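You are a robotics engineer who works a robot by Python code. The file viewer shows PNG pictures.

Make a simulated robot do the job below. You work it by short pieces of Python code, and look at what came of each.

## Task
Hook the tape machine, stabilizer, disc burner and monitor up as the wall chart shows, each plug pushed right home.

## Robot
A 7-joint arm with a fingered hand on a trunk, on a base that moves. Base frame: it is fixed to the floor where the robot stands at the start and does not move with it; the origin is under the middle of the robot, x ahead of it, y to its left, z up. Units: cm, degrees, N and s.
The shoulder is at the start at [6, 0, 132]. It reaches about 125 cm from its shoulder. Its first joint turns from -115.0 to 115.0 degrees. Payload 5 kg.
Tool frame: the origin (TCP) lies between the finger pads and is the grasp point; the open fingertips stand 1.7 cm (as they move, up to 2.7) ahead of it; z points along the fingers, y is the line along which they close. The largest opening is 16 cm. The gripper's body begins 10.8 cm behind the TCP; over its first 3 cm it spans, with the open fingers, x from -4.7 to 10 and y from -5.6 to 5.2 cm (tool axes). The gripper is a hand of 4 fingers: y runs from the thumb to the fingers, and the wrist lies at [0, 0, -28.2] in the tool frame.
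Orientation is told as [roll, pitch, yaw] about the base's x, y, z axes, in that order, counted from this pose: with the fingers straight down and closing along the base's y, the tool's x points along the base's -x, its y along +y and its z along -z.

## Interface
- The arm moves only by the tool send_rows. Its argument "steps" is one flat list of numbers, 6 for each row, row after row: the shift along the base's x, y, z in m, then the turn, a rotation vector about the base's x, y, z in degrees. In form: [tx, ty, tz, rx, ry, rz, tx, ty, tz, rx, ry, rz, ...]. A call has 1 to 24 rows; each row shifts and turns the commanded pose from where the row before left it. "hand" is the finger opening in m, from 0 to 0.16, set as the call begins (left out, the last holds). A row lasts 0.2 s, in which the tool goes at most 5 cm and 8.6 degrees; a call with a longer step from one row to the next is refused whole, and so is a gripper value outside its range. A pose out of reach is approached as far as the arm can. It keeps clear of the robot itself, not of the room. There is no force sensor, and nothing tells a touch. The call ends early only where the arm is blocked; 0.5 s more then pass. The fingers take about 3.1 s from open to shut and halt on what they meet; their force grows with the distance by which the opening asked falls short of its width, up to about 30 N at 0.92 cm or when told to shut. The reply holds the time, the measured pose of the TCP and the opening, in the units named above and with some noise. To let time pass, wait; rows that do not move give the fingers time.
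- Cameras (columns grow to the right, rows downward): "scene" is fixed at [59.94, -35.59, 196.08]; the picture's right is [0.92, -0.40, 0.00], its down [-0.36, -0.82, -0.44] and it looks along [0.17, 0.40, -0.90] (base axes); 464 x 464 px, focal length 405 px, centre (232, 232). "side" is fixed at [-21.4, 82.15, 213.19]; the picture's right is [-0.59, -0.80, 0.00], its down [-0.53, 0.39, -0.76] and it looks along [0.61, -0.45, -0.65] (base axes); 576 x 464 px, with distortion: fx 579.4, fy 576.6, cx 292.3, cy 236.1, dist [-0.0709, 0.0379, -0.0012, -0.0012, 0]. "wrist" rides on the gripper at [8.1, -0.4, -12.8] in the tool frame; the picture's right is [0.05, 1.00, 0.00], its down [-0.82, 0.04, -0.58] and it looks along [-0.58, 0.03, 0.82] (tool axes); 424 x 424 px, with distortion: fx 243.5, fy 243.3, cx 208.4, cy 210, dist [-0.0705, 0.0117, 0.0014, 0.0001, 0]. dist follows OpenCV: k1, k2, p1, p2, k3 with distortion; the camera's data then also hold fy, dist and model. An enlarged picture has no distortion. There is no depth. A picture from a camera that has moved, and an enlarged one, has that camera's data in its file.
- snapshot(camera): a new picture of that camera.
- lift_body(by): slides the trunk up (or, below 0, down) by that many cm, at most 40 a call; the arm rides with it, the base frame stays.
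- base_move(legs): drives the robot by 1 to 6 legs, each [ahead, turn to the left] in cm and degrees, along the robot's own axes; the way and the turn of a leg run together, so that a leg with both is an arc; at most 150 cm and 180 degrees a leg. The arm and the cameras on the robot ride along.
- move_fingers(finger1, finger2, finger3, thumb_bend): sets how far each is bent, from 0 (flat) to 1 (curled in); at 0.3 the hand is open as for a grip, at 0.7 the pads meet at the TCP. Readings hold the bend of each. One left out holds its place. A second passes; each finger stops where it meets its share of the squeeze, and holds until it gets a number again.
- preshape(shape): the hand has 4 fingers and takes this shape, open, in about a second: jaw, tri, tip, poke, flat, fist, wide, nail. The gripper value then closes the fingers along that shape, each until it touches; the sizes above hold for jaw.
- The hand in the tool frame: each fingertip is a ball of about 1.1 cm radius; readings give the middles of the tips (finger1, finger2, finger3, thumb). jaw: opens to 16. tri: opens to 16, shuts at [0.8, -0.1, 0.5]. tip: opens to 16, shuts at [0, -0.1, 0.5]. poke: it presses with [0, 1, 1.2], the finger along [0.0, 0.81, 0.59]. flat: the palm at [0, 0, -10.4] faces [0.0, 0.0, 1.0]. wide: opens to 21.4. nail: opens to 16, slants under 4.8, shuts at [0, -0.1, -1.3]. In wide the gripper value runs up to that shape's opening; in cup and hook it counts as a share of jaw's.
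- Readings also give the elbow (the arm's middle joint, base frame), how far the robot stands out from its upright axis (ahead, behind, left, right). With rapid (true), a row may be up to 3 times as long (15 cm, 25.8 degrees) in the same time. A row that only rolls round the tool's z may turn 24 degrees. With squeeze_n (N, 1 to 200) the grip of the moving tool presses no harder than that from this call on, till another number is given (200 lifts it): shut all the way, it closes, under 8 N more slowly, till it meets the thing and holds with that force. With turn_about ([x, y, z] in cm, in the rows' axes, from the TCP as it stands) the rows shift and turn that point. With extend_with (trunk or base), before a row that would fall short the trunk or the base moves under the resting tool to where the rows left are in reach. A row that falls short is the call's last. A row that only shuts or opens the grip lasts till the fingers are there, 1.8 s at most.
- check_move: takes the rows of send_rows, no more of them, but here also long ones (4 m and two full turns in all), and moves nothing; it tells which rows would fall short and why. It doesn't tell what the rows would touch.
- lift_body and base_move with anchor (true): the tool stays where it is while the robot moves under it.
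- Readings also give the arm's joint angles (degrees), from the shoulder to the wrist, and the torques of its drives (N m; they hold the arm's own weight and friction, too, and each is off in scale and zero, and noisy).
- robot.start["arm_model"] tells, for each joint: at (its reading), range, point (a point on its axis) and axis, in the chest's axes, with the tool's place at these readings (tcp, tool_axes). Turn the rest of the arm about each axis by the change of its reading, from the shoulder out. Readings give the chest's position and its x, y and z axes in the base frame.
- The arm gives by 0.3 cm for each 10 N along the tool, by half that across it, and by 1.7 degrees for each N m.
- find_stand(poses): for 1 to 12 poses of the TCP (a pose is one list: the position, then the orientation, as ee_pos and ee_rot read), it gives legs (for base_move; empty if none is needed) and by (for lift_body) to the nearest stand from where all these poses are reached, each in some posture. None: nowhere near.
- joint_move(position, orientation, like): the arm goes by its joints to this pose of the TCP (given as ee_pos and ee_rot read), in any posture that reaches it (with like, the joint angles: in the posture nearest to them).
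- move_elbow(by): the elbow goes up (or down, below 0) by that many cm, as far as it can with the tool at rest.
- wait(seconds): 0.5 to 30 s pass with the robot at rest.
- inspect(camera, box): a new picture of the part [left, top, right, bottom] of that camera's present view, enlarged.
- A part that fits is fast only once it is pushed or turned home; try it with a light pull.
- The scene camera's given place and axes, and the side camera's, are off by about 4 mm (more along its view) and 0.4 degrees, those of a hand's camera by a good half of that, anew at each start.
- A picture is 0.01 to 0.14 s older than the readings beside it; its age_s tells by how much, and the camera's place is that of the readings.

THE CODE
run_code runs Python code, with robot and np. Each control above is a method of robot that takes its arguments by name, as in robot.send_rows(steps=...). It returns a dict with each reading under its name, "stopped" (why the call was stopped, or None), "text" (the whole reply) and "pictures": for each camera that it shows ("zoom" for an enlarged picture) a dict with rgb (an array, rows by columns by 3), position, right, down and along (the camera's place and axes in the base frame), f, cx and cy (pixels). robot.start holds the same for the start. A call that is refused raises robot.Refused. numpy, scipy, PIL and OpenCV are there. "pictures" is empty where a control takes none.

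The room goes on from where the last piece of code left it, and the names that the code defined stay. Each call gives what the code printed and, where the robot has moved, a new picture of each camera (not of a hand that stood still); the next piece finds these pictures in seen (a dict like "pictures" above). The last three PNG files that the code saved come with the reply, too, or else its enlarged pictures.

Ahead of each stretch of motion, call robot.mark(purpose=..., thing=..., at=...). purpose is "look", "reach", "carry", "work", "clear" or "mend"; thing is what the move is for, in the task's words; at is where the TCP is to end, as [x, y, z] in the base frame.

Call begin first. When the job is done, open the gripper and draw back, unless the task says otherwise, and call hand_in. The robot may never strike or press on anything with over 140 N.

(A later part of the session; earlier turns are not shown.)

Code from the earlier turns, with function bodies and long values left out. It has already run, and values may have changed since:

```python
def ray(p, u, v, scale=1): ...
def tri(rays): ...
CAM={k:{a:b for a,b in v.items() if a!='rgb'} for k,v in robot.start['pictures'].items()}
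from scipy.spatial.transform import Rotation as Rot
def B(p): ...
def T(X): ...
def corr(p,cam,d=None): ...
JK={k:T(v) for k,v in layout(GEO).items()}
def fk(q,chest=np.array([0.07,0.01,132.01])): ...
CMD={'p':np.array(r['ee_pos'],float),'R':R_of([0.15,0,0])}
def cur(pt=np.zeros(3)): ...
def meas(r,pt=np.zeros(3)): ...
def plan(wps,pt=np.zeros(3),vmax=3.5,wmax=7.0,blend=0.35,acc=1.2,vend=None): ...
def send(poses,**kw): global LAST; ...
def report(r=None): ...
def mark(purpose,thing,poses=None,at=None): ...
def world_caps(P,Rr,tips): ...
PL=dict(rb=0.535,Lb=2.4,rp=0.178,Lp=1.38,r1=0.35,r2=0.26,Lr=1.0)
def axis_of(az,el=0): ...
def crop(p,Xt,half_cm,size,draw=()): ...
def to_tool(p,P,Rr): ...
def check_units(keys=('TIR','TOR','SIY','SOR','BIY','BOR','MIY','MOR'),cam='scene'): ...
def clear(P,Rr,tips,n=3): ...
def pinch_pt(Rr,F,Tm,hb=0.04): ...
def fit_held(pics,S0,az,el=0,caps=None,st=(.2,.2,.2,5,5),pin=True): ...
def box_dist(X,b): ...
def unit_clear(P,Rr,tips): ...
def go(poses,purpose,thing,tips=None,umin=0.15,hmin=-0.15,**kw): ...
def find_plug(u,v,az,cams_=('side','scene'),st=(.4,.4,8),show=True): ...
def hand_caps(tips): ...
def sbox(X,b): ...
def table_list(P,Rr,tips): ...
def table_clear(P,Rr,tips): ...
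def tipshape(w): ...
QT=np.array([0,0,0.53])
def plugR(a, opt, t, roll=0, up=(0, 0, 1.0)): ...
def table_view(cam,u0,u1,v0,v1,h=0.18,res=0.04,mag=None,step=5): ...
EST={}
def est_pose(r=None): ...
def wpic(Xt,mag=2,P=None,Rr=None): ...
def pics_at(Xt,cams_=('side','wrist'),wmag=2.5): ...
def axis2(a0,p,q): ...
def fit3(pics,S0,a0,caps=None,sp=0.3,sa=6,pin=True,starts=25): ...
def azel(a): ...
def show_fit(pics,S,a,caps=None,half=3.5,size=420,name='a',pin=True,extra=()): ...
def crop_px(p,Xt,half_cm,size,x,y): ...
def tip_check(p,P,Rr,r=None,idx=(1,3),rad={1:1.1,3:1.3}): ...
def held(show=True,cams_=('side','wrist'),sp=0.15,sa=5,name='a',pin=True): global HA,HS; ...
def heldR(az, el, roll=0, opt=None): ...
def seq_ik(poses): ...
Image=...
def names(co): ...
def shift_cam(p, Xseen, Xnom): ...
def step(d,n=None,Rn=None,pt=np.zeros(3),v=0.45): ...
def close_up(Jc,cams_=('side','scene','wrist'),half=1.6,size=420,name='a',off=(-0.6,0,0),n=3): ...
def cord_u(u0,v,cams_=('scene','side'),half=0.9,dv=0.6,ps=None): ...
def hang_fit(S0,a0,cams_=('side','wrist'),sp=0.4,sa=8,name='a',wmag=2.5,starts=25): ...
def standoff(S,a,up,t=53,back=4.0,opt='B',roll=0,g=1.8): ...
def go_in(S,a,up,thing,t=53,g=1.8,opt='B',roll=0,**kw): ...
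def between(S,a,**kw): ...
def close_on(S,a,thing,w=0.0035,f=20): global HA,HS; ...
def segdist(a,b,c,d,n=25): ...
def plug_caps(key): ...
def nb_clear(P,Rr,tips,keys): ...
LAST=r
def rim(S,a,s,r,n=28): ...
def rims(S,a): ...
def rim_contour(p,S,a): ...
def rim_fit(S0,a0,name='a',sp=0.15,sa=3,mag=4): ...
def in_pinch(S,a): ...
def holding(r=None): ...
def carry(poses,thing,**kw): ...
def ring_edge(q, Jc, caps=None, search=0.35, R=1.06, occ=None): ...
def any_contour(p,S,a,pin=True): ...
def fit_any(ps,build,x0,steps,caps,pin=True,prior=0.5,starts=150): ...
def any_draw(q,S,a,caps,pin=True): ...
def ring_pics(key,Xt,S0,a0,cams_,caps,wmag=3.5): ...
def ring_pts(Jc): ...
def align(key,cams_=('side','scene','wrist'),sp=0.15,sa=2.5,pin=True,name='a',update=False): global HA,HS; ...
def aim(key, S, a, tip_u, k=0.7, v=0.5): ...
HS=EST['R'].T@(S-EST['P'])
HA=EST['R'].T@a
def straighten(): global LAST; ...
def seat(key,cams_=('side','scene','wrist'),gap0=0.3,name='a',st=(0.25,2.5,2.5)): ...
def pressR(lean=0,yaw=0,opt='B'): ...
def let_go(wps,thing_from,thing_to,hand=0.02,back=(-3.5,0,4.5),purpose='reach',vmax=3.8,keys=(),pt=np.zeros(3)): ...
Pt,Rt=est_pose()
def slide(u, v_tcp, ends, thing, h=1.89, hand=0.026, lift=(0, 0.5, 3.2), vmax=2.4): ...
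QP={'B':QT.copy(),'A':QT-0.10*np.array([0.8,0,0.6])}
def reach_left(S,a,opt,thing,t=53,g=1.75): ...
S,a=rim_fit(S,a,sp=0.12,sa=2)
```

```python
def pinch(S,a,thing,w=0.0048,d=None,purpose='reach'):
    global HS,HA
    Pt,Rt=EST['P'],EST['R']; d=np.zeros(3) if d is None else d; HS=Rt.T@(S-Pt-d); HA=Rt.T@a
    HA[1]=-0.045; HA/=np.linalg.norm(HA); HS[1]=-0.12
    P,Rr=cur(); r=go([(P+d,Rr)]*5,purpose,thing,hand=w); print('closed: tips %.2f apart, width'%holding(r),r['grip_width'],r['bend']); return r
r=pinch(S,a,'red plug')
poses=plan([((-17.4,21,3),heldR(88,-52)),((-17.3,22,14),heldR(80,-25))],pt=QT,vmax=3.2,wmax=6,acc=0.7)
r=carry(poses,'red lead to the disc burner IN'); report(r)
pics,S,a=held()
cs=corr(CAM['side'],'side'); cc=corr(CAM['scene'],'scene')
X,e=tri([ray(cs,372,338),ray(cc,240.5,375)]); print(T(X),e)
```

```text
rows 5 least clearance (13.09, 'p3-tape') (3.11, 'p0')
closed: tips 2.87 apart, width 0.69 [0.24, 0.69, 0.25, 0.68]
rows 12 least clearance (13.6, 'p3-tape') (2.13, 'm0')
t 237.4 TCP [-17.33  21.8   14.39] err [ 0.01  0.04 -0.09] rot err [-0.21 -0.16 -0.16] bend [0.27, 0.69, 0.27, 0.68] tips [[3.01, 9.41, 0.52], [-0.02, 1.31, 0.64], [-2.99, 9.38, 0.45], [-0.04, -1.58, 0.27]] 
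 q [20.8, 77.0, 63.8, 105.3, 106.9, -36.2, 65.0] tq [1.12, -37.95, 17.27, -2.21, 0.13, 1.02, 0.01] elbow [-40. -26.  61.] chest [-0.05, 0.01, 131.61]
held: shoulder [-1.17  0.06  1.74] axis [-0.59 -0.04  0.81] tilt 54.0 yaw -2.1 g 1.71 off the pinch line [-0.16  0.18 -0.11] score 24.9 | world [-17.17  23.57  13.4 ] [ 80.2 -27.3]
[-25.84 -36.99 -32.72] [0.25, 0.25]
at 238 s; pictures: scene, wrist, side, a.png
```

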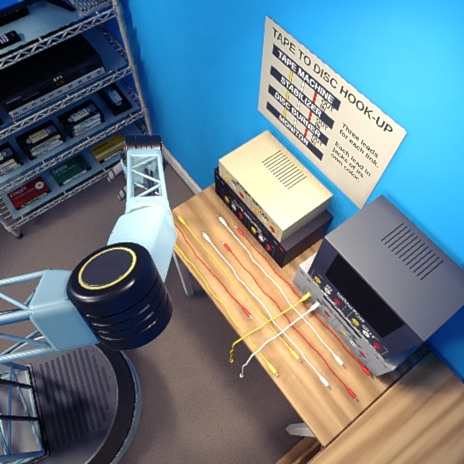

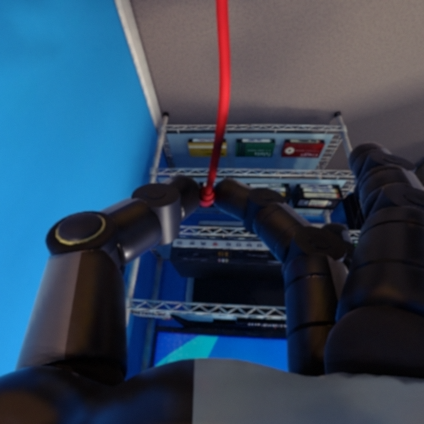

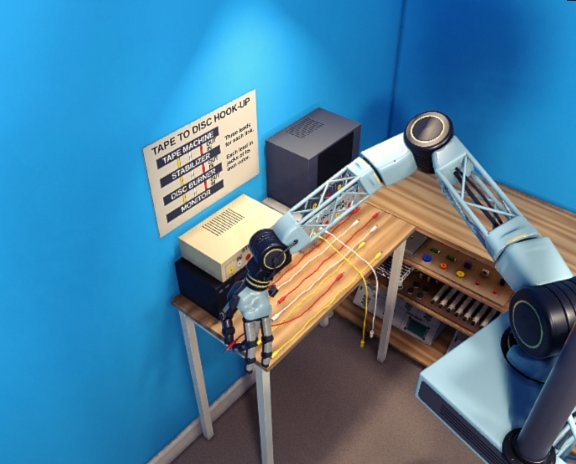

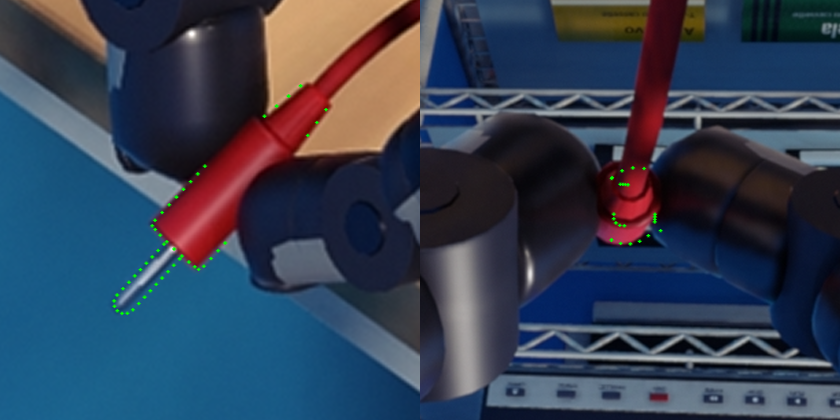

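```python
def held(cams_=('side','wrist'),sp=0.12,sa=3,name='a',show=True):
    global HS,HA
    Pt,Rt=est_pose(); caps=world_caps(Pt,Rt,LAST['fingertips']); S0=Pt+Rt@HS; a0=Rt@HA
    ps=pics_at(S0-a0,cams_,3.5); x,s=fit_any(ps,lambda x:(x[:3],axis2(a0,x[3],x[4])),np.r_[S0,0,0],[sp]*3+[sa]*2,caps); S=x[:3]; a=axis2(a0,x[3],x[4])
    HS=Rt.T@(S-Pt); HA=Rt.T@a; print('held: shoulder',HS,'axis',HA,'score %.1f'%s,'| world',S,azel(a),end=' '); in_pinch(S,a)
    if show: Image.fromarray(np.hstack([crop(q,S-0.8*a,3.2,400,[(any_draw(q,S,a,caps),(0,255,0))]) for q in ps])).save(name+'.png')
    return S,a
HS=np.array([-1.1,-0.1,1.85]); HA=np.array([-0.6,-0.045,0.8]); HA/=np.linalg.norm(HA)
S,a=held()
def elbows(poses,k=5):
    qs=seq_ik(poses)
    for (q,e) in qs[::k]+[qs[-1]]: print(q,e,'elbow',T(fk(q)[2][3]).round(0))
def pre(key,roll,gap=3.0):
    Rf=heldR(0,0,roll); return JK[key]+np.array([-gap,0,0])-Rf@HS+Rf@QT,Rf
Pf,Rf=pre('BIR',30)
wps=[((-17.5,20,33),heldR(68,-8)),((-12,-8,54),heldR(25,0)),((-22,-40,57),heldR(0,0)),((-21,-44.5,24),heldR(0,0,10)),(Pf+[-3,-0.3,2.2],Rf),(Pf,Rf)]
poses=plan(wps,pt=QT,vmax=3.8,wmax=7,acc=0.8); elbows(poses)
```

```text
held: shoulder [-1.15 -0.05  1.75] axis [-0.63 -0.06  0.77] score 27.4 | world [-17.05  23.55  13.39] [ 79.2 -23.8] g 1.67  across -0.12  along the pinch 0.04  tilt 50.6
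[ 21.  77.  64. 106. 107. -36.  65.] 0.0 elbow [-40. -26.  61.]
[ 33.  71.  74. 114. 111. -30.  71.] 0.0 elbow [-47. -33.  67.]
[ 50.  58.  82. 120. 114. -22.  86.] 0.0 elbow [-60. -38.  78.]
[ 67.  48.  87. 120. 118. -19.  96.] 0.0 elbow [-73. -38.  85.]
[ 84.  48.  91. 118. 120. -22.  96.] 0.0 elbow [-84. -39.  85.]
[ 89.  53.  81. 116. 116. -18.  95.] 0.0 elbow [-88. -42.  81.]
[ 80.  63.  61. 113. 108.  -4.  96.] 0.0 elbow [-82. -47.  73.]
[ 75.  94.  69.  94. 114. -18.  79.] 0.0 elbow [-78. -51.  47.]
[ 66. 109.  77.  76. 120. -26.  67.] 0.0 elbow [-70. -47.  35.]
[ 66. 109.  77.  76. 120. -26.  67.] 0.0 elbow [-70. -47.  35.]
at 238 s; pictures: a.png
```

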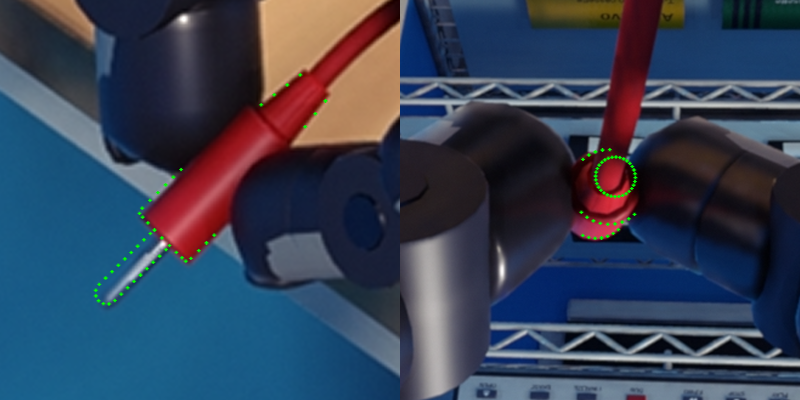

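```python
HS=np.array([-1.13,-0.08,1.78]); HA=np.array([-0.61,-0.055,0.79]); HA/=np.linalg.norm(HA)
Pf,Rf=pre('BIR',30,2.6)
wps=[((-17.5,20,33),heldR(68,-8)),((-12,-8,54),heldR(25,0)),((-22,-40,57),heldR(0,0)),((-21,-44.5,24),heldR(0,0,10)),(Pf+[-3,-0.3,2.2],Rf),(Pf,Rf)]
poses=plan(wps,pt=QT,vmax=3.8,wmax=7,acc=0.8)
r=carry(poses,'red lead to the disc burner IN'); report(r)
S,a=align('BIR',update=True)
```

```text
rows 41 least clearance (1.93, 'd2-burner') (3.03, 'd3')
t 247.3 TCP [ -4.78 -41.96   4.9 ] err [-0.08 -0.15 -0.26] rot err [-0.13  0.41 -0.37] bend [0.27, 0.68, 0.27, 0.68] tips [[3.01, 9.41, 0.52], [-0.01, 1.43, 0.7], [-2.99, 9.38, 0.45], [0.05, -1.58, 0.4]] 
 q [65.9, 107.5, 74.1, 76.1, 124.8, -22.1, 63.5] tq [0.6, -41.77, 18.56, 4.69, 0.54, 1.16, 0.07] elbow [-70. -47.  36.] chest [-0.04, -0.07, 132.3]
wrist ring off [ 0.   -0.15 -0.06] share 0.33 score 0.53
shoulder - jack [-2.67 -0.07 -0.09] (expected [-2.73 -0.13 -0.21] ) tip - jack [-1.29 -0.12 -0.04] az,el [-2.2  2.1] score 38.1 | in hand [-1.23  0.03  1.79] [-0.65 -0.07  0.76]
at 248 s; pictures: scene, wrist, side, a.png
```

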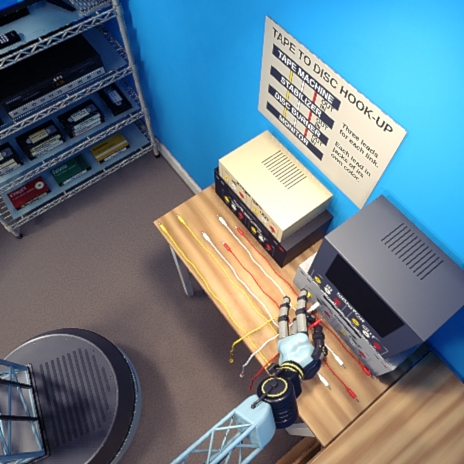

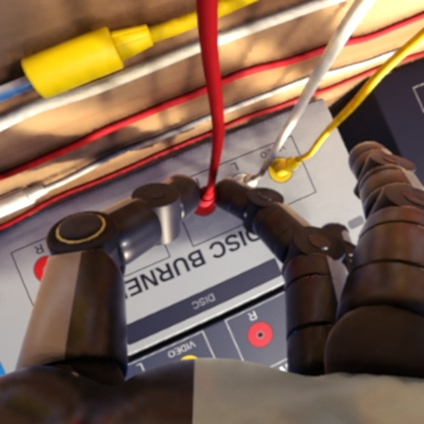

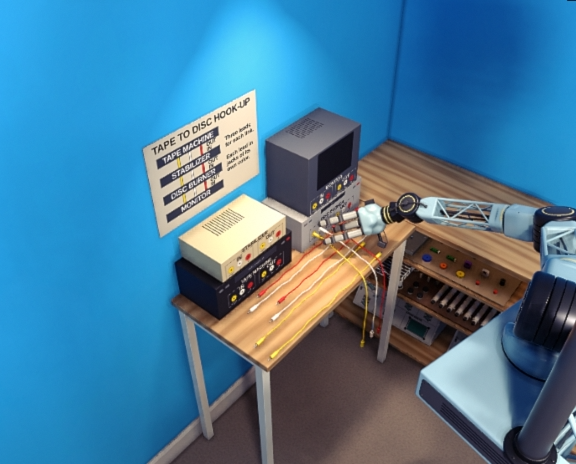

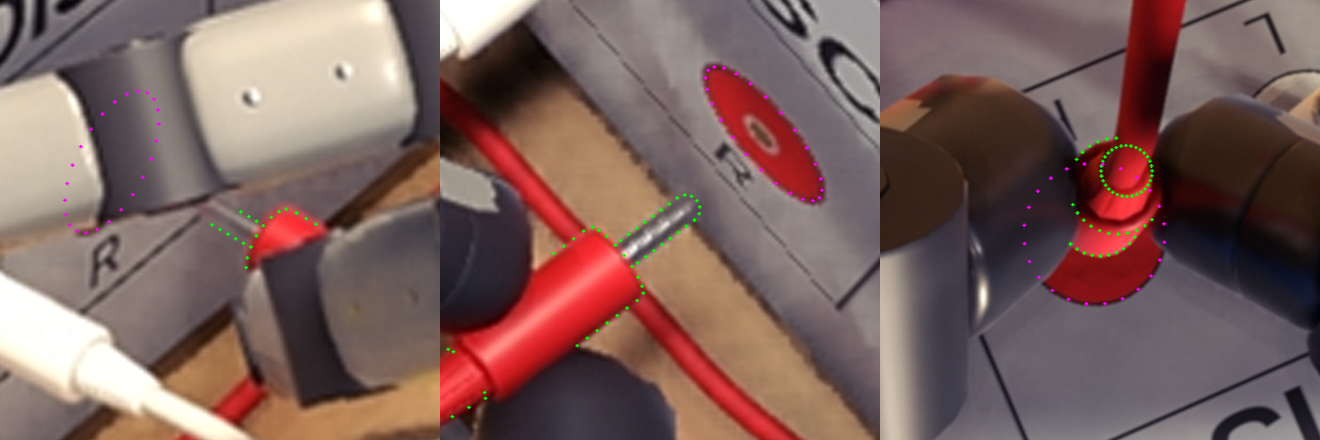

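```python
def mouth(key,S,a,thing,**kw):
    r=go(aim(key,S,a,-0.25),'work',thing); return align(key,sp=0.1,sa=1.5,update=True,**kw)
def enter(key,S,a,thing,depth=0.38,k=0.8,fingers=True):
    e=S+PL['Lp']*a-JK[key]
    if np.hypot(e[1],e[2])>0.16: raise RuntimeError('too far off the hole: %s'%e)
    P,Rr=cur(); c=np.array([0,-k*e[1],-k*e[2]]); L=depth-e[0]
    r=go([(P+c+[f*L,0,0],Rr) for f in (0.1,0.55,1.0)],'work',thing); lag=(cur()[0]-meas(r)[0])[0]; print('lag %.2f'%lag,'tq',r['joint torques'])
    if lag>0.27: raise RuntimeError('pin meets something')
    if fingers:
        r=straighten()
        if max(r['bend'][0],r['bend'][2])>0.09: r=straighten()
    return r
S,a=mouth('BIR',S,a,'red plug into the disc burner IN',name='b')
r=enter('BIR',S,a,'red plug into the disc burner IN')
x_=seat('BIR',gap0=1.1)
```

```text
rows 3 least clearance (0.93, 'd2-burner') (3.0, 'd3')
wrist ring off [ 0.   -0.2  -0.02] share 0.32 score 0.55
shoulder - jack [-1.55  0.03 -0.06] (expected [-1.47 -0.01 -0.04] ) tip - jack [-0.17  0.01 -0.03] az,el [-0.7  1.2] score 39.5 | in hand [-1.16  0.06  1.75] [-0.66 -0.07  0.75]
rows 3 least clearance (0.38, 'd2-burner') (3.1, 'd3')
lag 0.09 tq [-0.15, -42.86, 18.06, 4.58, 0.71, 1.37, 0.12]
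bend [0.01, 0.69, 0.02, 0.68] tips apart 2.90 [[3.01, 12.62, -1.58], [-0.02, 1.32, 0.59], [-3.01, 12.43, -1.44], [-0.01, -1.58, 0.36]]
wrist ring off [ 0.   -0.19 -0.02] share 0.25 score 0.58
BIR gap 1.09 az -0.9 el -0.1 score 30.5 | in hand [-1.16  0.02  1.8 ] [-0.64 -0.08  0.76]
at 251 s; pictures: scene, wrist, side, b.png, a.png
```

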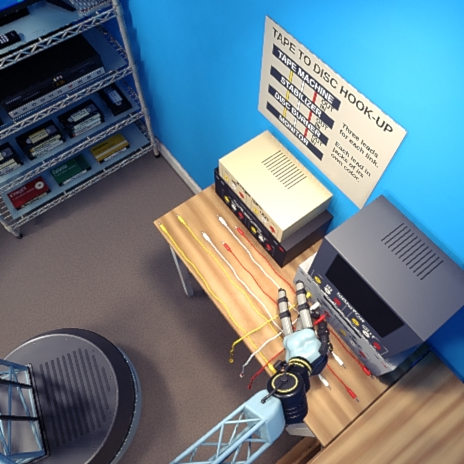

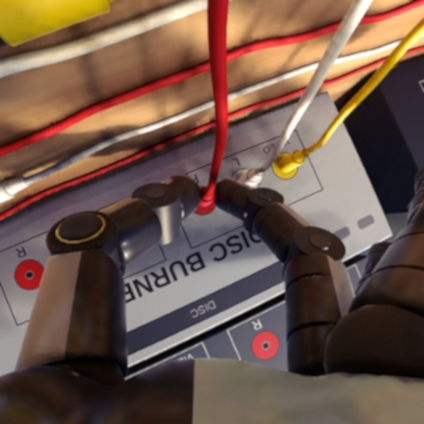

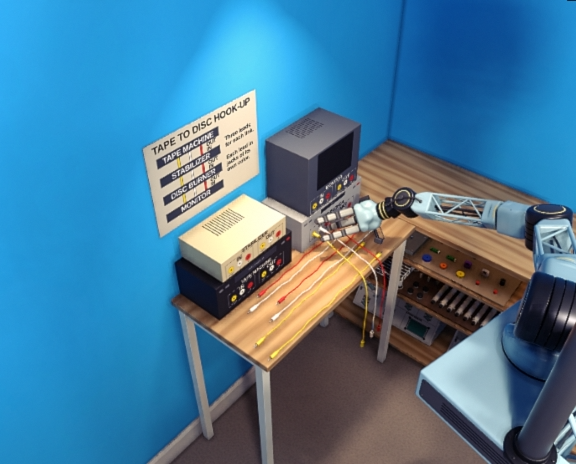

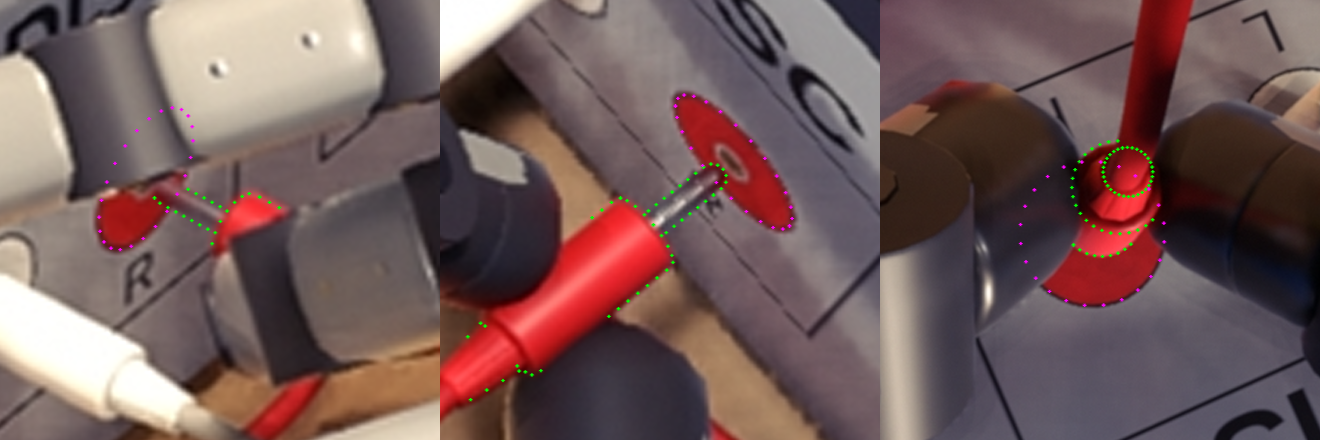

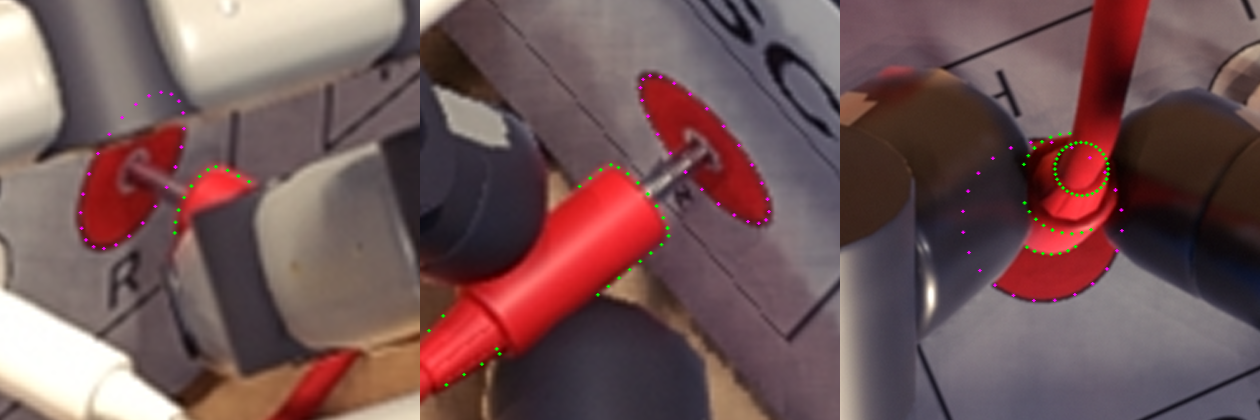

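```python
def home(key,gap,thing,extra=0.66,cams_=('side','scene','wrist')):
    r=go(step([gap+extra,0,0.13],n=6),'work',thing,umin=-0.9); report(r)
    x=seat(key,cams_,gap0=0.06,st=(0.12,2,2),name='b')
    if x[0]<0.085:
        lag=(cur()[0]-meas(r)[0])[0]
        r=go(step([-lag-0.22,0,-0.12],n=3),'work',thing+' (light pull)',umin=-0.9); report(r)
        x=seat(key,cams_,gap0=0.06,st=(0.1,2,2))
    else: print('NOT HOME YET')
    return x
x_=home('BIR',x_[0],'red plug into the disc burner IN')
```

```text
rows 6 least clearance (-0.33, 'd3-burner') (3.15, 'd3')
t 252.9 TCP [ -1.89 -41.98   5.15] err [-0.54 -0.19 -0.3 ] rot err [ 0.07  0.5  -0.29] bend [0.0, 0.7, 0.02, 0.68] tips [[3.01, 12.62, -1.58], [0.01, 1.21, 0.46], [-3.03, 12.51, -1.56], [0.01, -1.44, 0.33]] 
 q [61.2, 106.9, 75.6, 70.1, 128.2, -26.0, 61.3] tq [-3.83, -46.76, 23.2, 4.3, 1.16, 3.78, -0.01] elbow [-66. -46.  37.] chest [-0.08, -0.09, 132.39]
wrist ring off [ 0.   -0.18 -0.03] share 0.18 score 0.43
BIR gap 0.14 az 1.4 el -2.1 score 16.7 | in hand [-0.88  0.12  1.54] [-0.61 -0.05  0.79]
NOT HOME YET
at 253 s; pictures: scene, wrist, side, b.png
```

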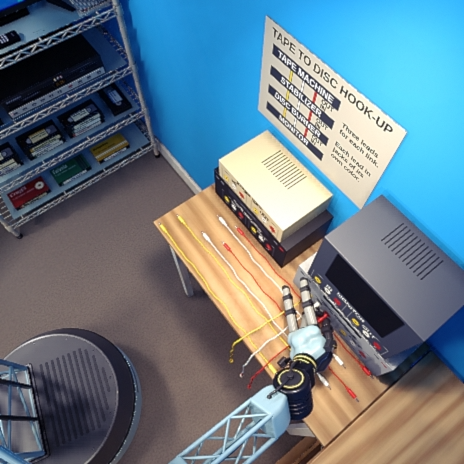

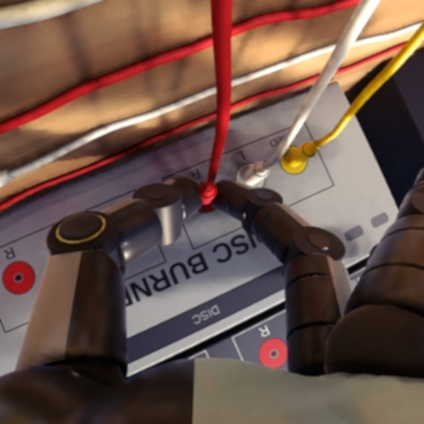

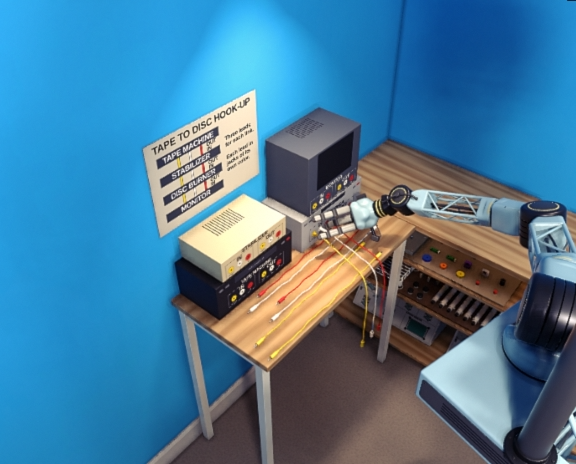

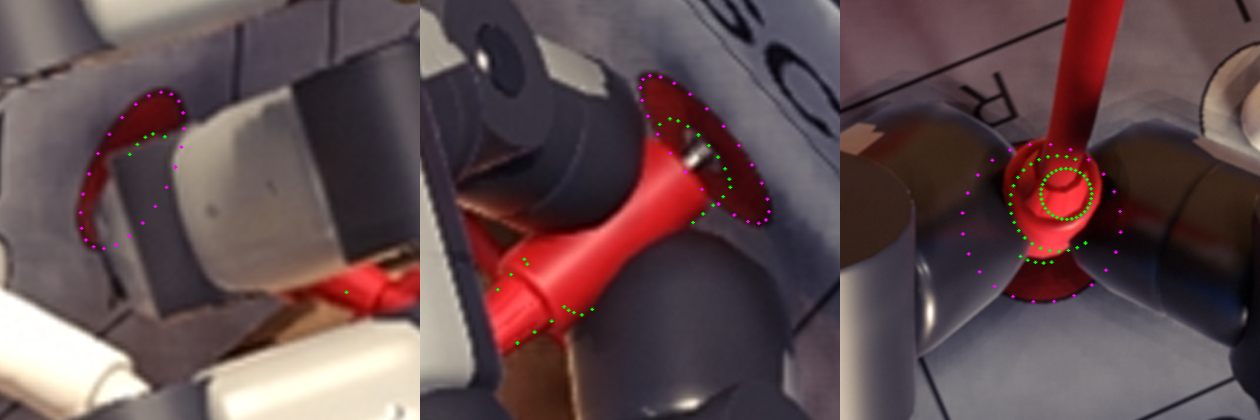

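```python
x_=seat('BIR',gap0=0.5,st=(0.15,3,3))
S=JK['BIR']-x_[0]*axis_of(x_[1],x_[2]); a=axis_of(x_[1],x_[2]); in_pinch(S,a); print(LAST['text'])
```

```text
wrist ring off [ 0.   -0.18 -0.03] share 0.18 score 0.41
BIR gap 0.48 az 1.4 el 1.9 score 26.8 | in hand [-0.65  0.12  1.29] [-0.66 -0.02  0.75]
g 1.00  across 0.01  along the pinch 0.14  tilt 48.9
clock: 252.9
ee_pos: [94.31, -20.05, 85.25]
ee_rot: [38.3, -44.8, -11.5]
grip_width: 13.0
shape: fingers
bend: [0.0, 0.7, 0.02, 0.68]
fingertips: [[3.01, 12.62, -1.58], [0.01, 1.21, 0.46], [-3.03, 12.51, -1.56], [0.01, -1.44, 0.33]]
joint angles: [61.2, 106.9, 75.6, 70.1, 128.2, -26.0, 61.3]
joint torques: [-3.83, -46.76, 23.2, 4.3, 1.16, 3.78, -0.01]
elbow: [32.61, -39.62, 116.73]
joints allow a turn about the tool's z of: [130.0, 0.0]
trunk travel left (down, up): [-67.8, 31.2]
robot x, y, heading: [0.04, 0.01, 0.2]
stands out: [97.1, 31.0, 35.0, 47.8]
chest position: [-0.08, -0.09, 132.39]
chest axes: [[1.0, -0.0003, 0.0004], [0.0003, 1.0, 0.0004], [-0.0004, -0.0004, 1.0]]
at 253 s; pictures: a.png
```

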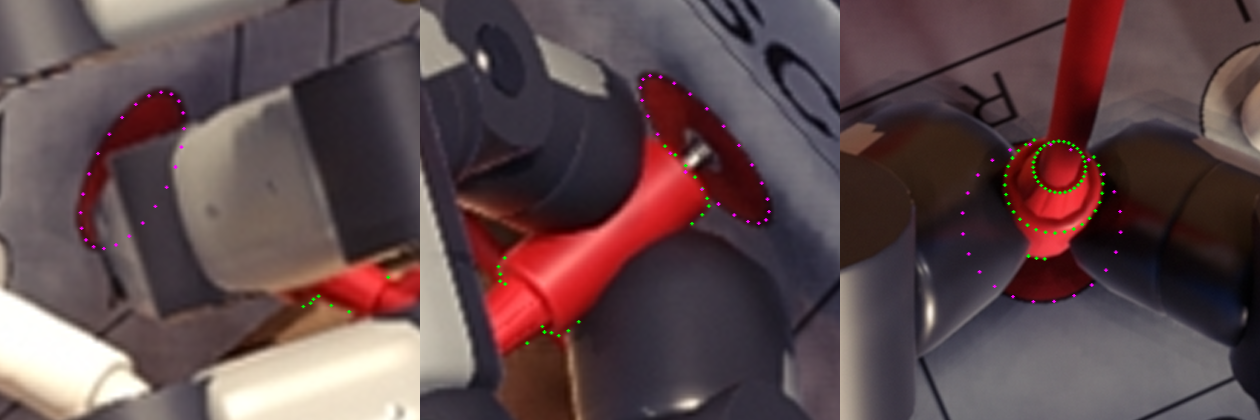

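```python
thing='red plug into the disc burner IN'
Pm=EST['P'].copy(); P,Rr=cur()
Pn=Pm+np.array([0.0,0.08,0.1])      # the commanded pose that holds the hand where it is without load
r=go([((P+Pn)/2,Rr),(Pn,Rr)],'mend',thing,umin=-0.9)
r=go([(Pn,Rr)],'mend',thing,umin=-0.9,hand=0.018); print(r['grip_width'])
Pt,Rt=est_pose(); tgt=S-3.0*a; d=tgt-(Pt+Rt@(QP['A']+[0,-0.1,0])); print('shift',d)
r=go(step(d,n=3),'mend',thing,umin=-0.9); report(r)
x_=seat('BIR',gap0=0.48,st=(0.1,3,3)); S=JK['BIR']-x_[0]*axis_of(x_[1],x_[2]); a=axis_of(x_[1],x_[2]); in_pinch(S,a)
P,Rr=cur(); print('spares relaxed, at home:',unit_clear(EST['P']+[0.5,0,0],Rr,[[3,9.4,0.5],[0,1.2,0.6],[-3,9.4,0.5],[0,-1.4,0.3]]))
```

```text
rows 2 least clearance (-0.04, 'd3-burner') (3.18, 'd3')
rows 1 least clearance (0.22, 'd3-burner') (3.18, 'd3')
2.0
shift [-1.95  0.18  0.05]
rows 3 least clearance (0.91, 'd3-burner') (3.01, 'd3')
t 256.0 TCP [ -3.76 -41.86   5.11] err [ 0.06 -0.08 -0.24] rot err [-0.1   0.13 -0.29] bend [0.01, 0.66, 0.0, 0.66] tips [[3.0, 12.5, -1.5], [0.07, 1.95, 0.61], [-3.01, 12.42, -1.5], [0.01, -2.17, 0.43]] 
 q [63.9, 106.7, 74.3, 73.6, 127.4, -24.6, 61.7] tq [0.66, -41.79, 17.65, 3.61, 0.58, 0.95, 0.14] elbow [-69. -47.  37.] chest [0.0, 0.06, 132.08]
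wrist ring off [ 0.   -0.15 -0.01] share 0.51 score 0.57
BIR gap 0.48 az 0.6 el 2.1 score 48.2 | in hand [-1.96 -0.16  2.62] [-0.66 -0.04  0.75]
g 2.87  across -0.09  along the pinch -0.05  tilt 48.7
spares relaxed, at home: (0.5, 'd2-burner')
at 256 s; pictures: scene, wrist, side, a.png
```

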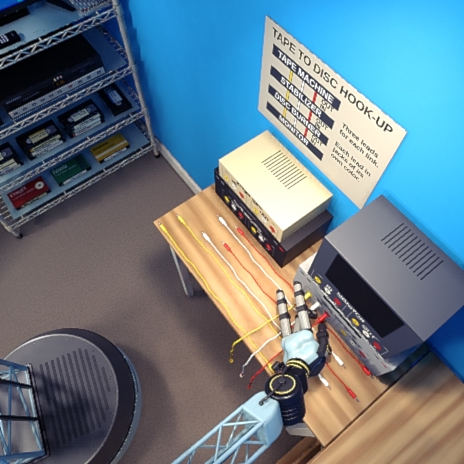

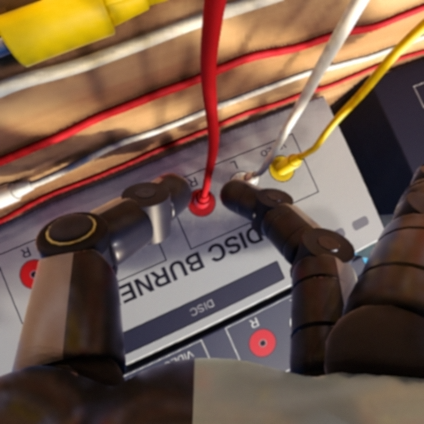

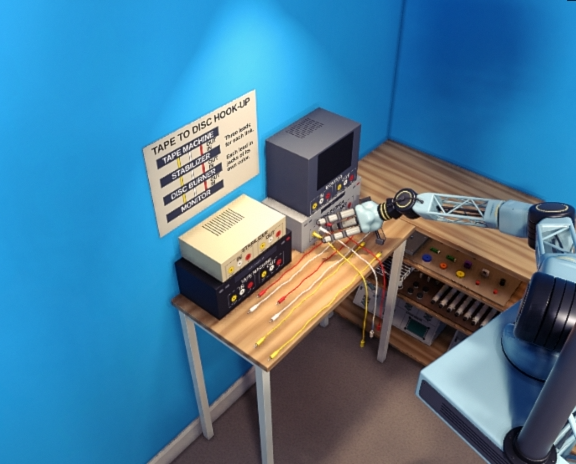

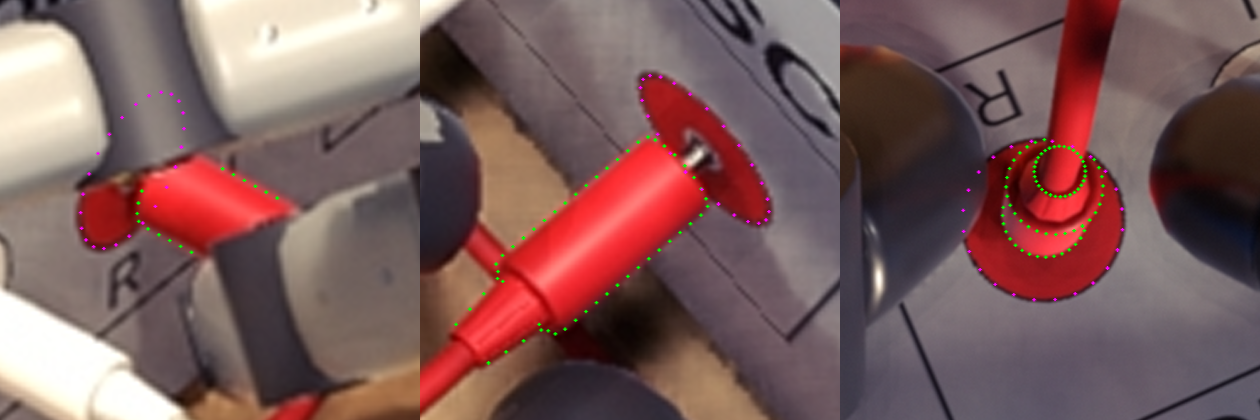

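```python
P,Rr=cur(); r=go([(P,Rr)]*3,'work',thing,hand=0.0); print(r['grip_width'],r['bend'],r['fingertips'])
r=go(step([1.15,0,0.1],n=5),'work',thing,umin=-0.5,tips=[[3,9.4,0.5],[0,1.2,0.6],[-3,9.4,0.5],[0,-1.4,0.3]]); report(r)
x_=seat('BIR',gap0=0.15,st=(0.2,2,2)); S=JK['BIR']-x_[0]*axis_of(x_[1],x_[2]); a=axis_of(x_[1],x_[2]); in_pinch(S,a)
```

```text
rows 3 least clearance (2.04, 'd3-burner') (2.86, 'd3')
0.08 [0.16, 0.7, 0.16, 0.69] [[3.01, 10.63, -0.11], [0.01, 1.03, 0.59], [-3.05, 10.64, -0.09], [0.01, -1.28, 0.38]]
rows 5 least clearance (-0.09, 'd2-burner') (3.29, 'd3')
t 259.3 TCP [ -3.33 -41.98   5.05] err [-0.66 -0.21 -0.4 ] rot err [-0.14  0.37 -0.04] bend [0.17, 0.7, 0.17, 0.69] tips [[3.06, 10.66, 0.02], [0.01, 1.03, 0.59], [-2.93, 10.59, 0.05], [-0.03, -1.16, 0.36]] 
 q [63.0, 106.8, 75.0, 72.3, 127.7, -25.6, 61.3] tq [-3.43, -45.16, 22.71, 3.54, 1.12, 3.86, 0.09] elbow [-68. -47.  37.] chest [-0.13, 0.02, 132.13]
wrist ring off [ 0.   -0.17 -0.1 ] share 0.21 score 0.51
BIR gap 0.05 az 1.3 el -2.5 score 21.0 | in hand [-1.92  0.03  2.62] [-0.6  -0.06  0.8 ]
g 2.82  across -0.27  along the pinch 0.21  tilt 52.9
at 259 s; pictures: scene, wrist, side, a.png
```

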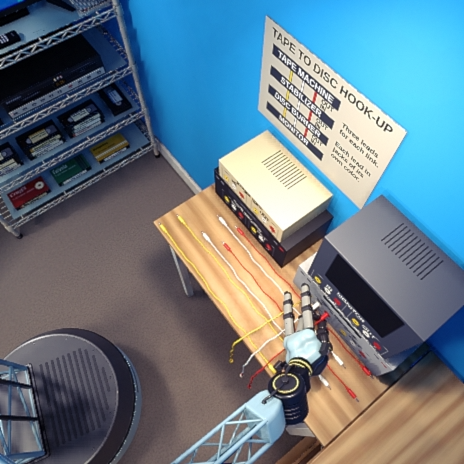

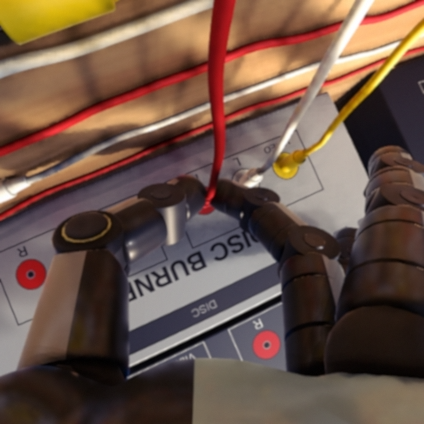

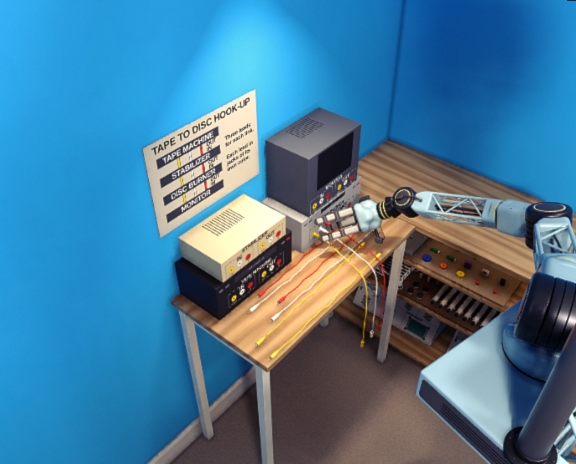

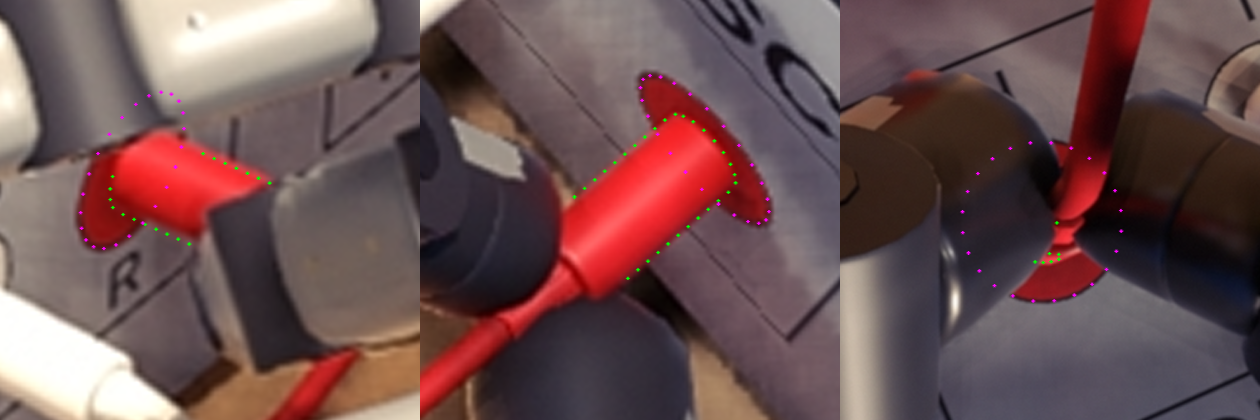

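```python
r=go(step([0.2,0,0.02],n=1),'work',thing,umin=-0.6); report(r)
x_=seat('BIR',gap0=0.05,st=(0.1,2,2),name='b')
lag=(cur()[0]-meas(r)[0])[0]
r=go(step([-lag-0.2,0,-0.12],n=3),'work',thing+' (light pull)',umin=-0.9); report(r)
x_=seat('BIR',gap0=0.05,st=(0.1,2,2))
im=table_view('side',-26,2,-66,16,res=0.08); Image.fromarray(im).save('c.png') if not isinstance(im,Image.Image) else im.save('c.png')
```

```text
rows 1 least clearance (0.14, 'd2-monitor') (3.46, 'd3')
t 259.6 TCP [ -3.3  -41.99   5.04] err [-0.83 -0.22 -0.43] rot err [0.01 0.53 0.04] bend [0.17, 0.7, 0.17, 0.69] tips [[3.06, 10.66, 0.02], [0.04, 1.06, 0.62], [-2.93, 10.59, 0.05], [-0.03, -1.16, 0.36]] 
 q [62.9, 106.8, 75.0, 72.1, 127.7, -25.7, 61.3] tq [-5.74, -46.07, 25.93, 3.18, 1.45, 5.06, 0.12] elbow [-68. -47.  37.] chest [-0.17, -0.0, 132.13]
wrist ring off [ 0.   -0.17 -0.11] share 0.21 score 0.52
BIR gap 0.01 az 1.3 el -2.6 score 21.2 | in hand [-1.93  0.04  2.63] [-0.6  -0.06  0.8 ]
rows 3 least clearance (0.48, 'd2-burner') (3.34, 'd3')
t 260.5 TCP [ -3.27 -42.     5.03] err [ 0.23 -0.23 -0.32] rot err [-0.1   0.13 -0.19] bend [0.17, 0.7, 0.17, 0.69] tips [[3.06, 10.66, 0.02], [0.03, 1.01, 0.55], [-2.93, 10.59, 0.05], [-0.03, -1.16, 0.36]] 
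 q [63.4, 106.8, 74.8, 72.9, 127.5, -25.0, 61.5] tq [1.21, -41.92, 17.42, 3.79, 0.53, 0.23, 0.04] elbow [-68. -47.  36.] chest [0.08, -0.09, 132.29]
wrist ring off [ 0.   -0.19 -0.07] share 0.21 score 0.52
BIR gap 0.01 az -0.3 el -1.5 score 22.5 | in hand [-1.99 -0.05  2.63] [-0.62 -0.08  0.78]
at 260 s; pictures: scene, wrist, side, b.png, a.png, c.png
```

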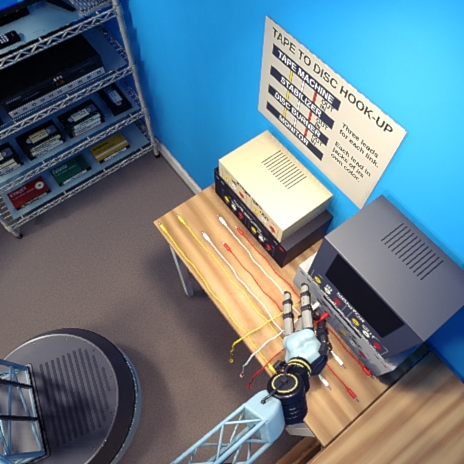

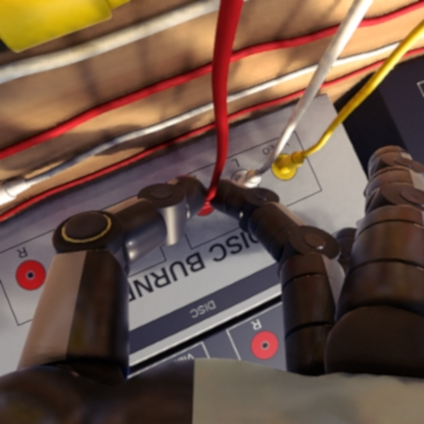

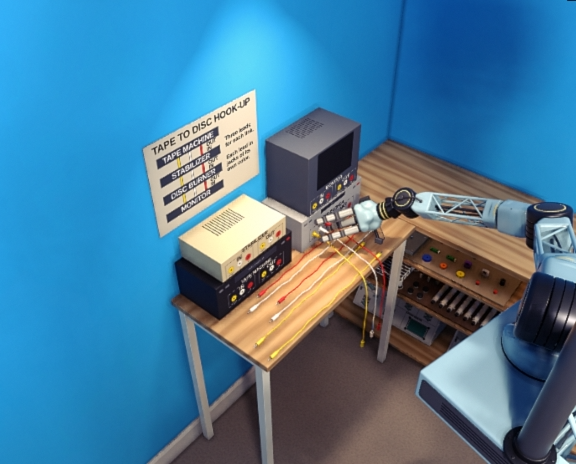

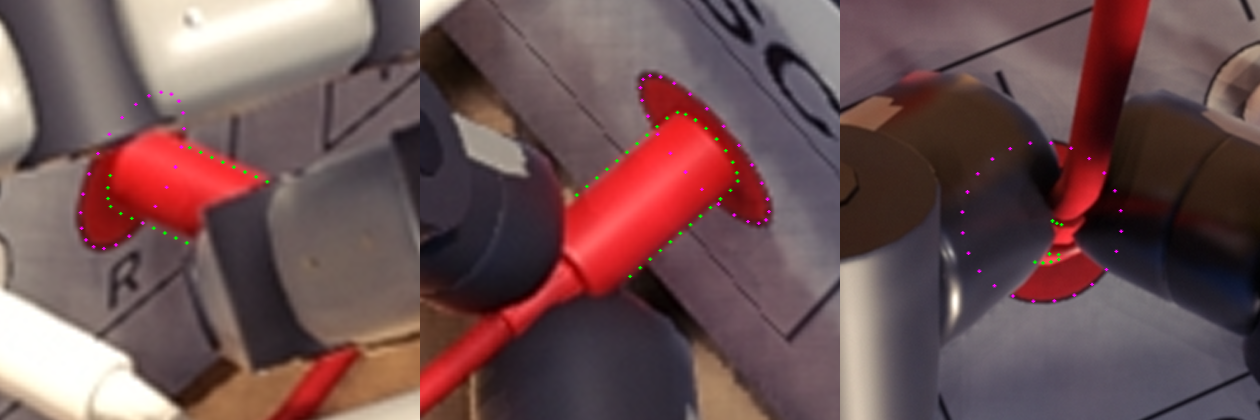

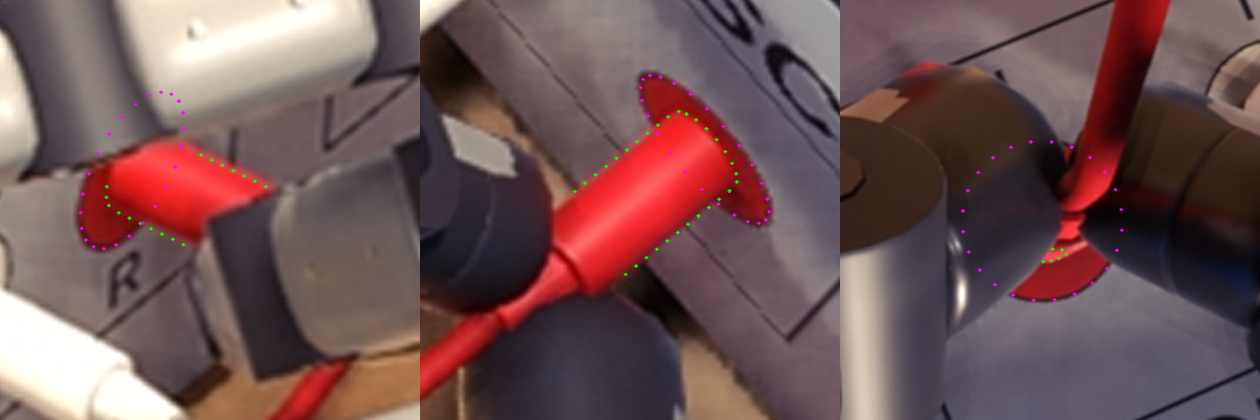

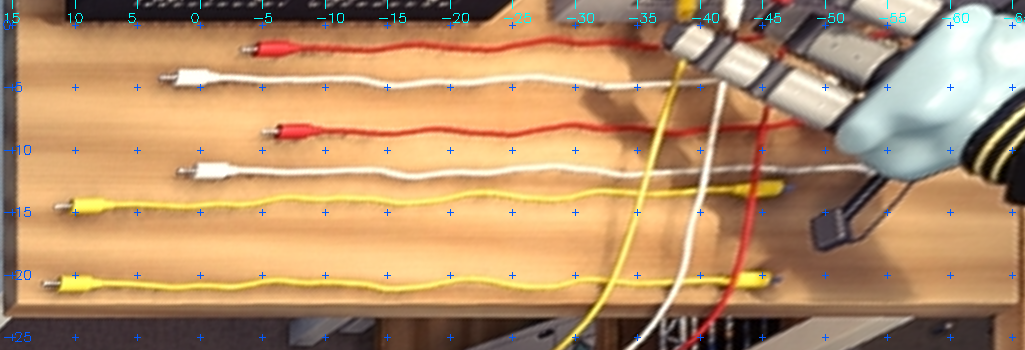

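```python
S,a,_=find_plug(-20.87,11.5,90); vt=S[1]-3.34-7.2+2.56
us=[cord_u(-20.8,v) for v in (vt+2.4,vt-2.56)]; print(us); u_=float(np.mean(us))
r=let_go([((-15,-22,11),pressR(20,0,'A')),((u_,vt-1.5,5.5),pressR(0,0,'A')),((u_,vt,3.4),pressR(0,0,'A'))],'red plug','yellow lead',back=(-3.2,-1.5,4.0),keys=('BIY','BIW'))
Pt,Rt=est_pose(); print('est',Pt,'cmd',cur()[0])
for k in ('BIY','BIW','BIR'): x_=seat(k,cams_=('scene',),gap0=0.04,st=(0.1,1.5,1.5))
```

```text
plug [-20.85  11.48  89.58] 67.2
[[-20.76, -20.75], [-20.9, -20.98]]
rows 18 units (3.21, 'd3-burner') table (1.65, 'd3') plugs (np.float64(0.96), 'd1-BIW')
opened to 1.94 [0.01, 0.65, 0.02, 0.65]
t 265.8 TCP [-20.84   3.53   3.18] err [ 0.01  0.03 -0.22] rot err [-0.3   0.   -0.01] bend [0.01, 0.65, 0.02, 0.65] tips [[2.97, 12.53, -1.52], [0.05, 2.02, 0.57], [-3.01, 12.26, -1.29], [-0.03, -2.26, 0.32]] 
 q [21.4, 78.4, 52.9, 104.5, 93.3, -51.9, 154.2] tq [2.16, -39.67, 15.03, -1.35, -0.09, 0.2, 0.04] elbow [-40. -27.  60.] chest [0.02, 0.04, 132.45]
est [-20.82   3.49   3.19] cmd [-20.85   3.5    3.4 ]
BIY gap 0.03 az -0.3 el -0.3 score 25.9 | in hand [-20.79 -38.    -1.62] [-1.   -0.01  0.  ]
BIW gap 0.04 az -1.1 el -0.3 score 25.0 | in hand [-20.79 -41.59  -1.6 ] [-1.   -0.02  0.01]
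BIR gap 0.02 az 0.2 el -0.2 score 19.9 | in hand [-20.8  -45.19  -1.58] [-1.  0.  0.]
at 266 s; pictures: scene, wrist, side, b.png, a.png
```

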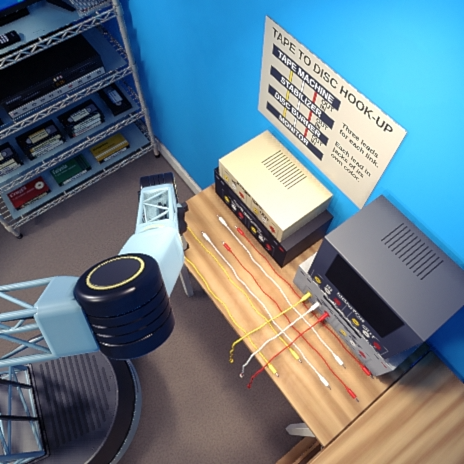

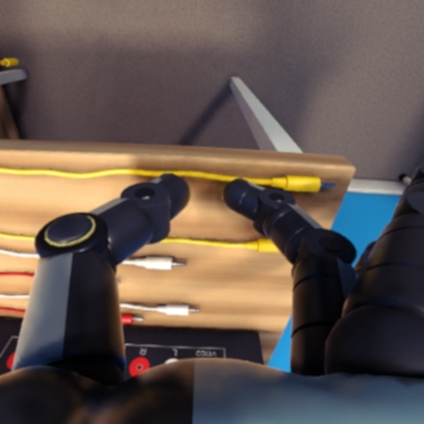

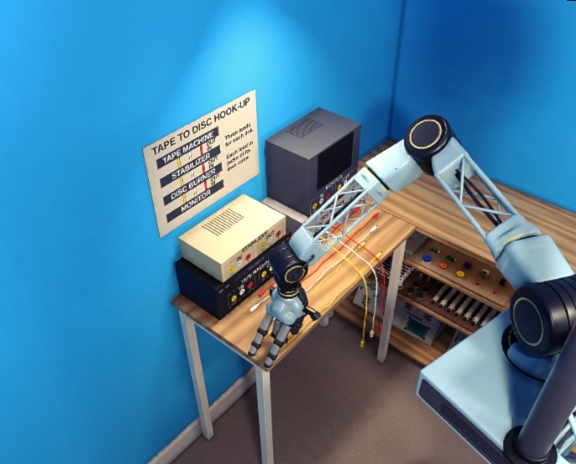

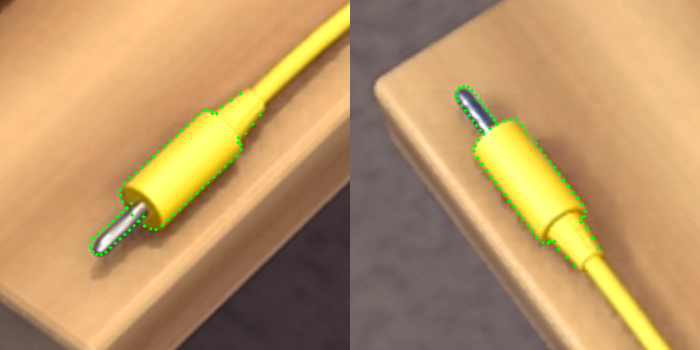

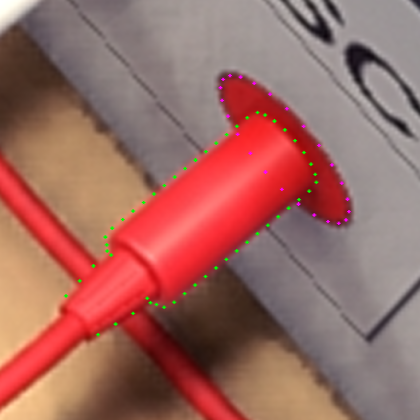

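```python
print(seq_ik([(np.array([-20.3,v,2.0]),pressR(0,0,'A')) for v in (6,10,13,16.3)])[-1])
r=slide(u_,vt,[(-20.2,15.8)],'yellow lead')
S,a=hang_fit([-20.2,19.15,-7.7],axis_of(90,-69),sp=0.6,sa=6,starts=80,name='b')
if abs(S[1]-19.15)<0.8 and abs(S[2]+7.7)<0.8:
    r=reach_left(S,a,'A','yellow plug',g=1.87)
    S,a=rim_fit(S,a,sp=0.12,sa=2); in_pinch(S,a)
```

```text
(array([ 10.,  81.,  55., 100.,  94., -54., 162.]), np.float64(0.0))
rows 19 least clearance (14.2, 'box-stab') (0.38, 'd1')
t 270.0 TCP [-20.32  16.2    5.09] err [-0.12 -0.1  -0.17] rot err [-0.3   0.   -0.01] bend [0.01, 0.64, 0.02, 0.63] tips [[2.97, 12.53, -1.52], [-0.02, 2.29, 0.67], [-3.01, 12.26, -1.29], [0.03, -2.54, 0.35]] 
 q [10.5, 79.4, 56.4, 100.9, 95.3, -55.6, 161.8] tq [0.71, -39.79, 15.39, -2.42, 0.03, 0.01, -0.12] elbow [-37. -19.  59.] chest [0.02, 0.02, 132.41]
plug: shoulder [-20.27  18.99  -8.14] az,el [ 94.8 -66.7] score 67.0
rows 16 least clearance (14.26, 'p3-tape') (2.62, 'd3')
t 275.2 TCP [-20.23  18.34  -6.03] err [-0.08 -0.06 -0.2 ] rot err [ 0.02 -0.11 -0.28] bend [0.01, 0.64, 0.02, 0.63] tips [[2.97, 12.53, -1.52], [-0.02, 2.29, 0.67], [-3.01, 12.26, -1.29], [0.03, -2.54, 0.35]] 
 q [-1.5, 89.5, 51.8, 87.7, 90.4, -65.5, 75.3] tq [1.32, -42.56, 14.06, -1.17, -0.06, -0.5, -0.03] elbow [-34.  -9.  50.] chest [0.12, 0.08, 132.11]
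rims: shoulder [-20.53  19.09  -8.09] az,el [ 96.  -65.7] score 23.1
g 1.84  across -0.09  along the pinch 0.17  tilt 52.1
at 275 s; pictures: scene, wrist, side, b.png, a.png
```

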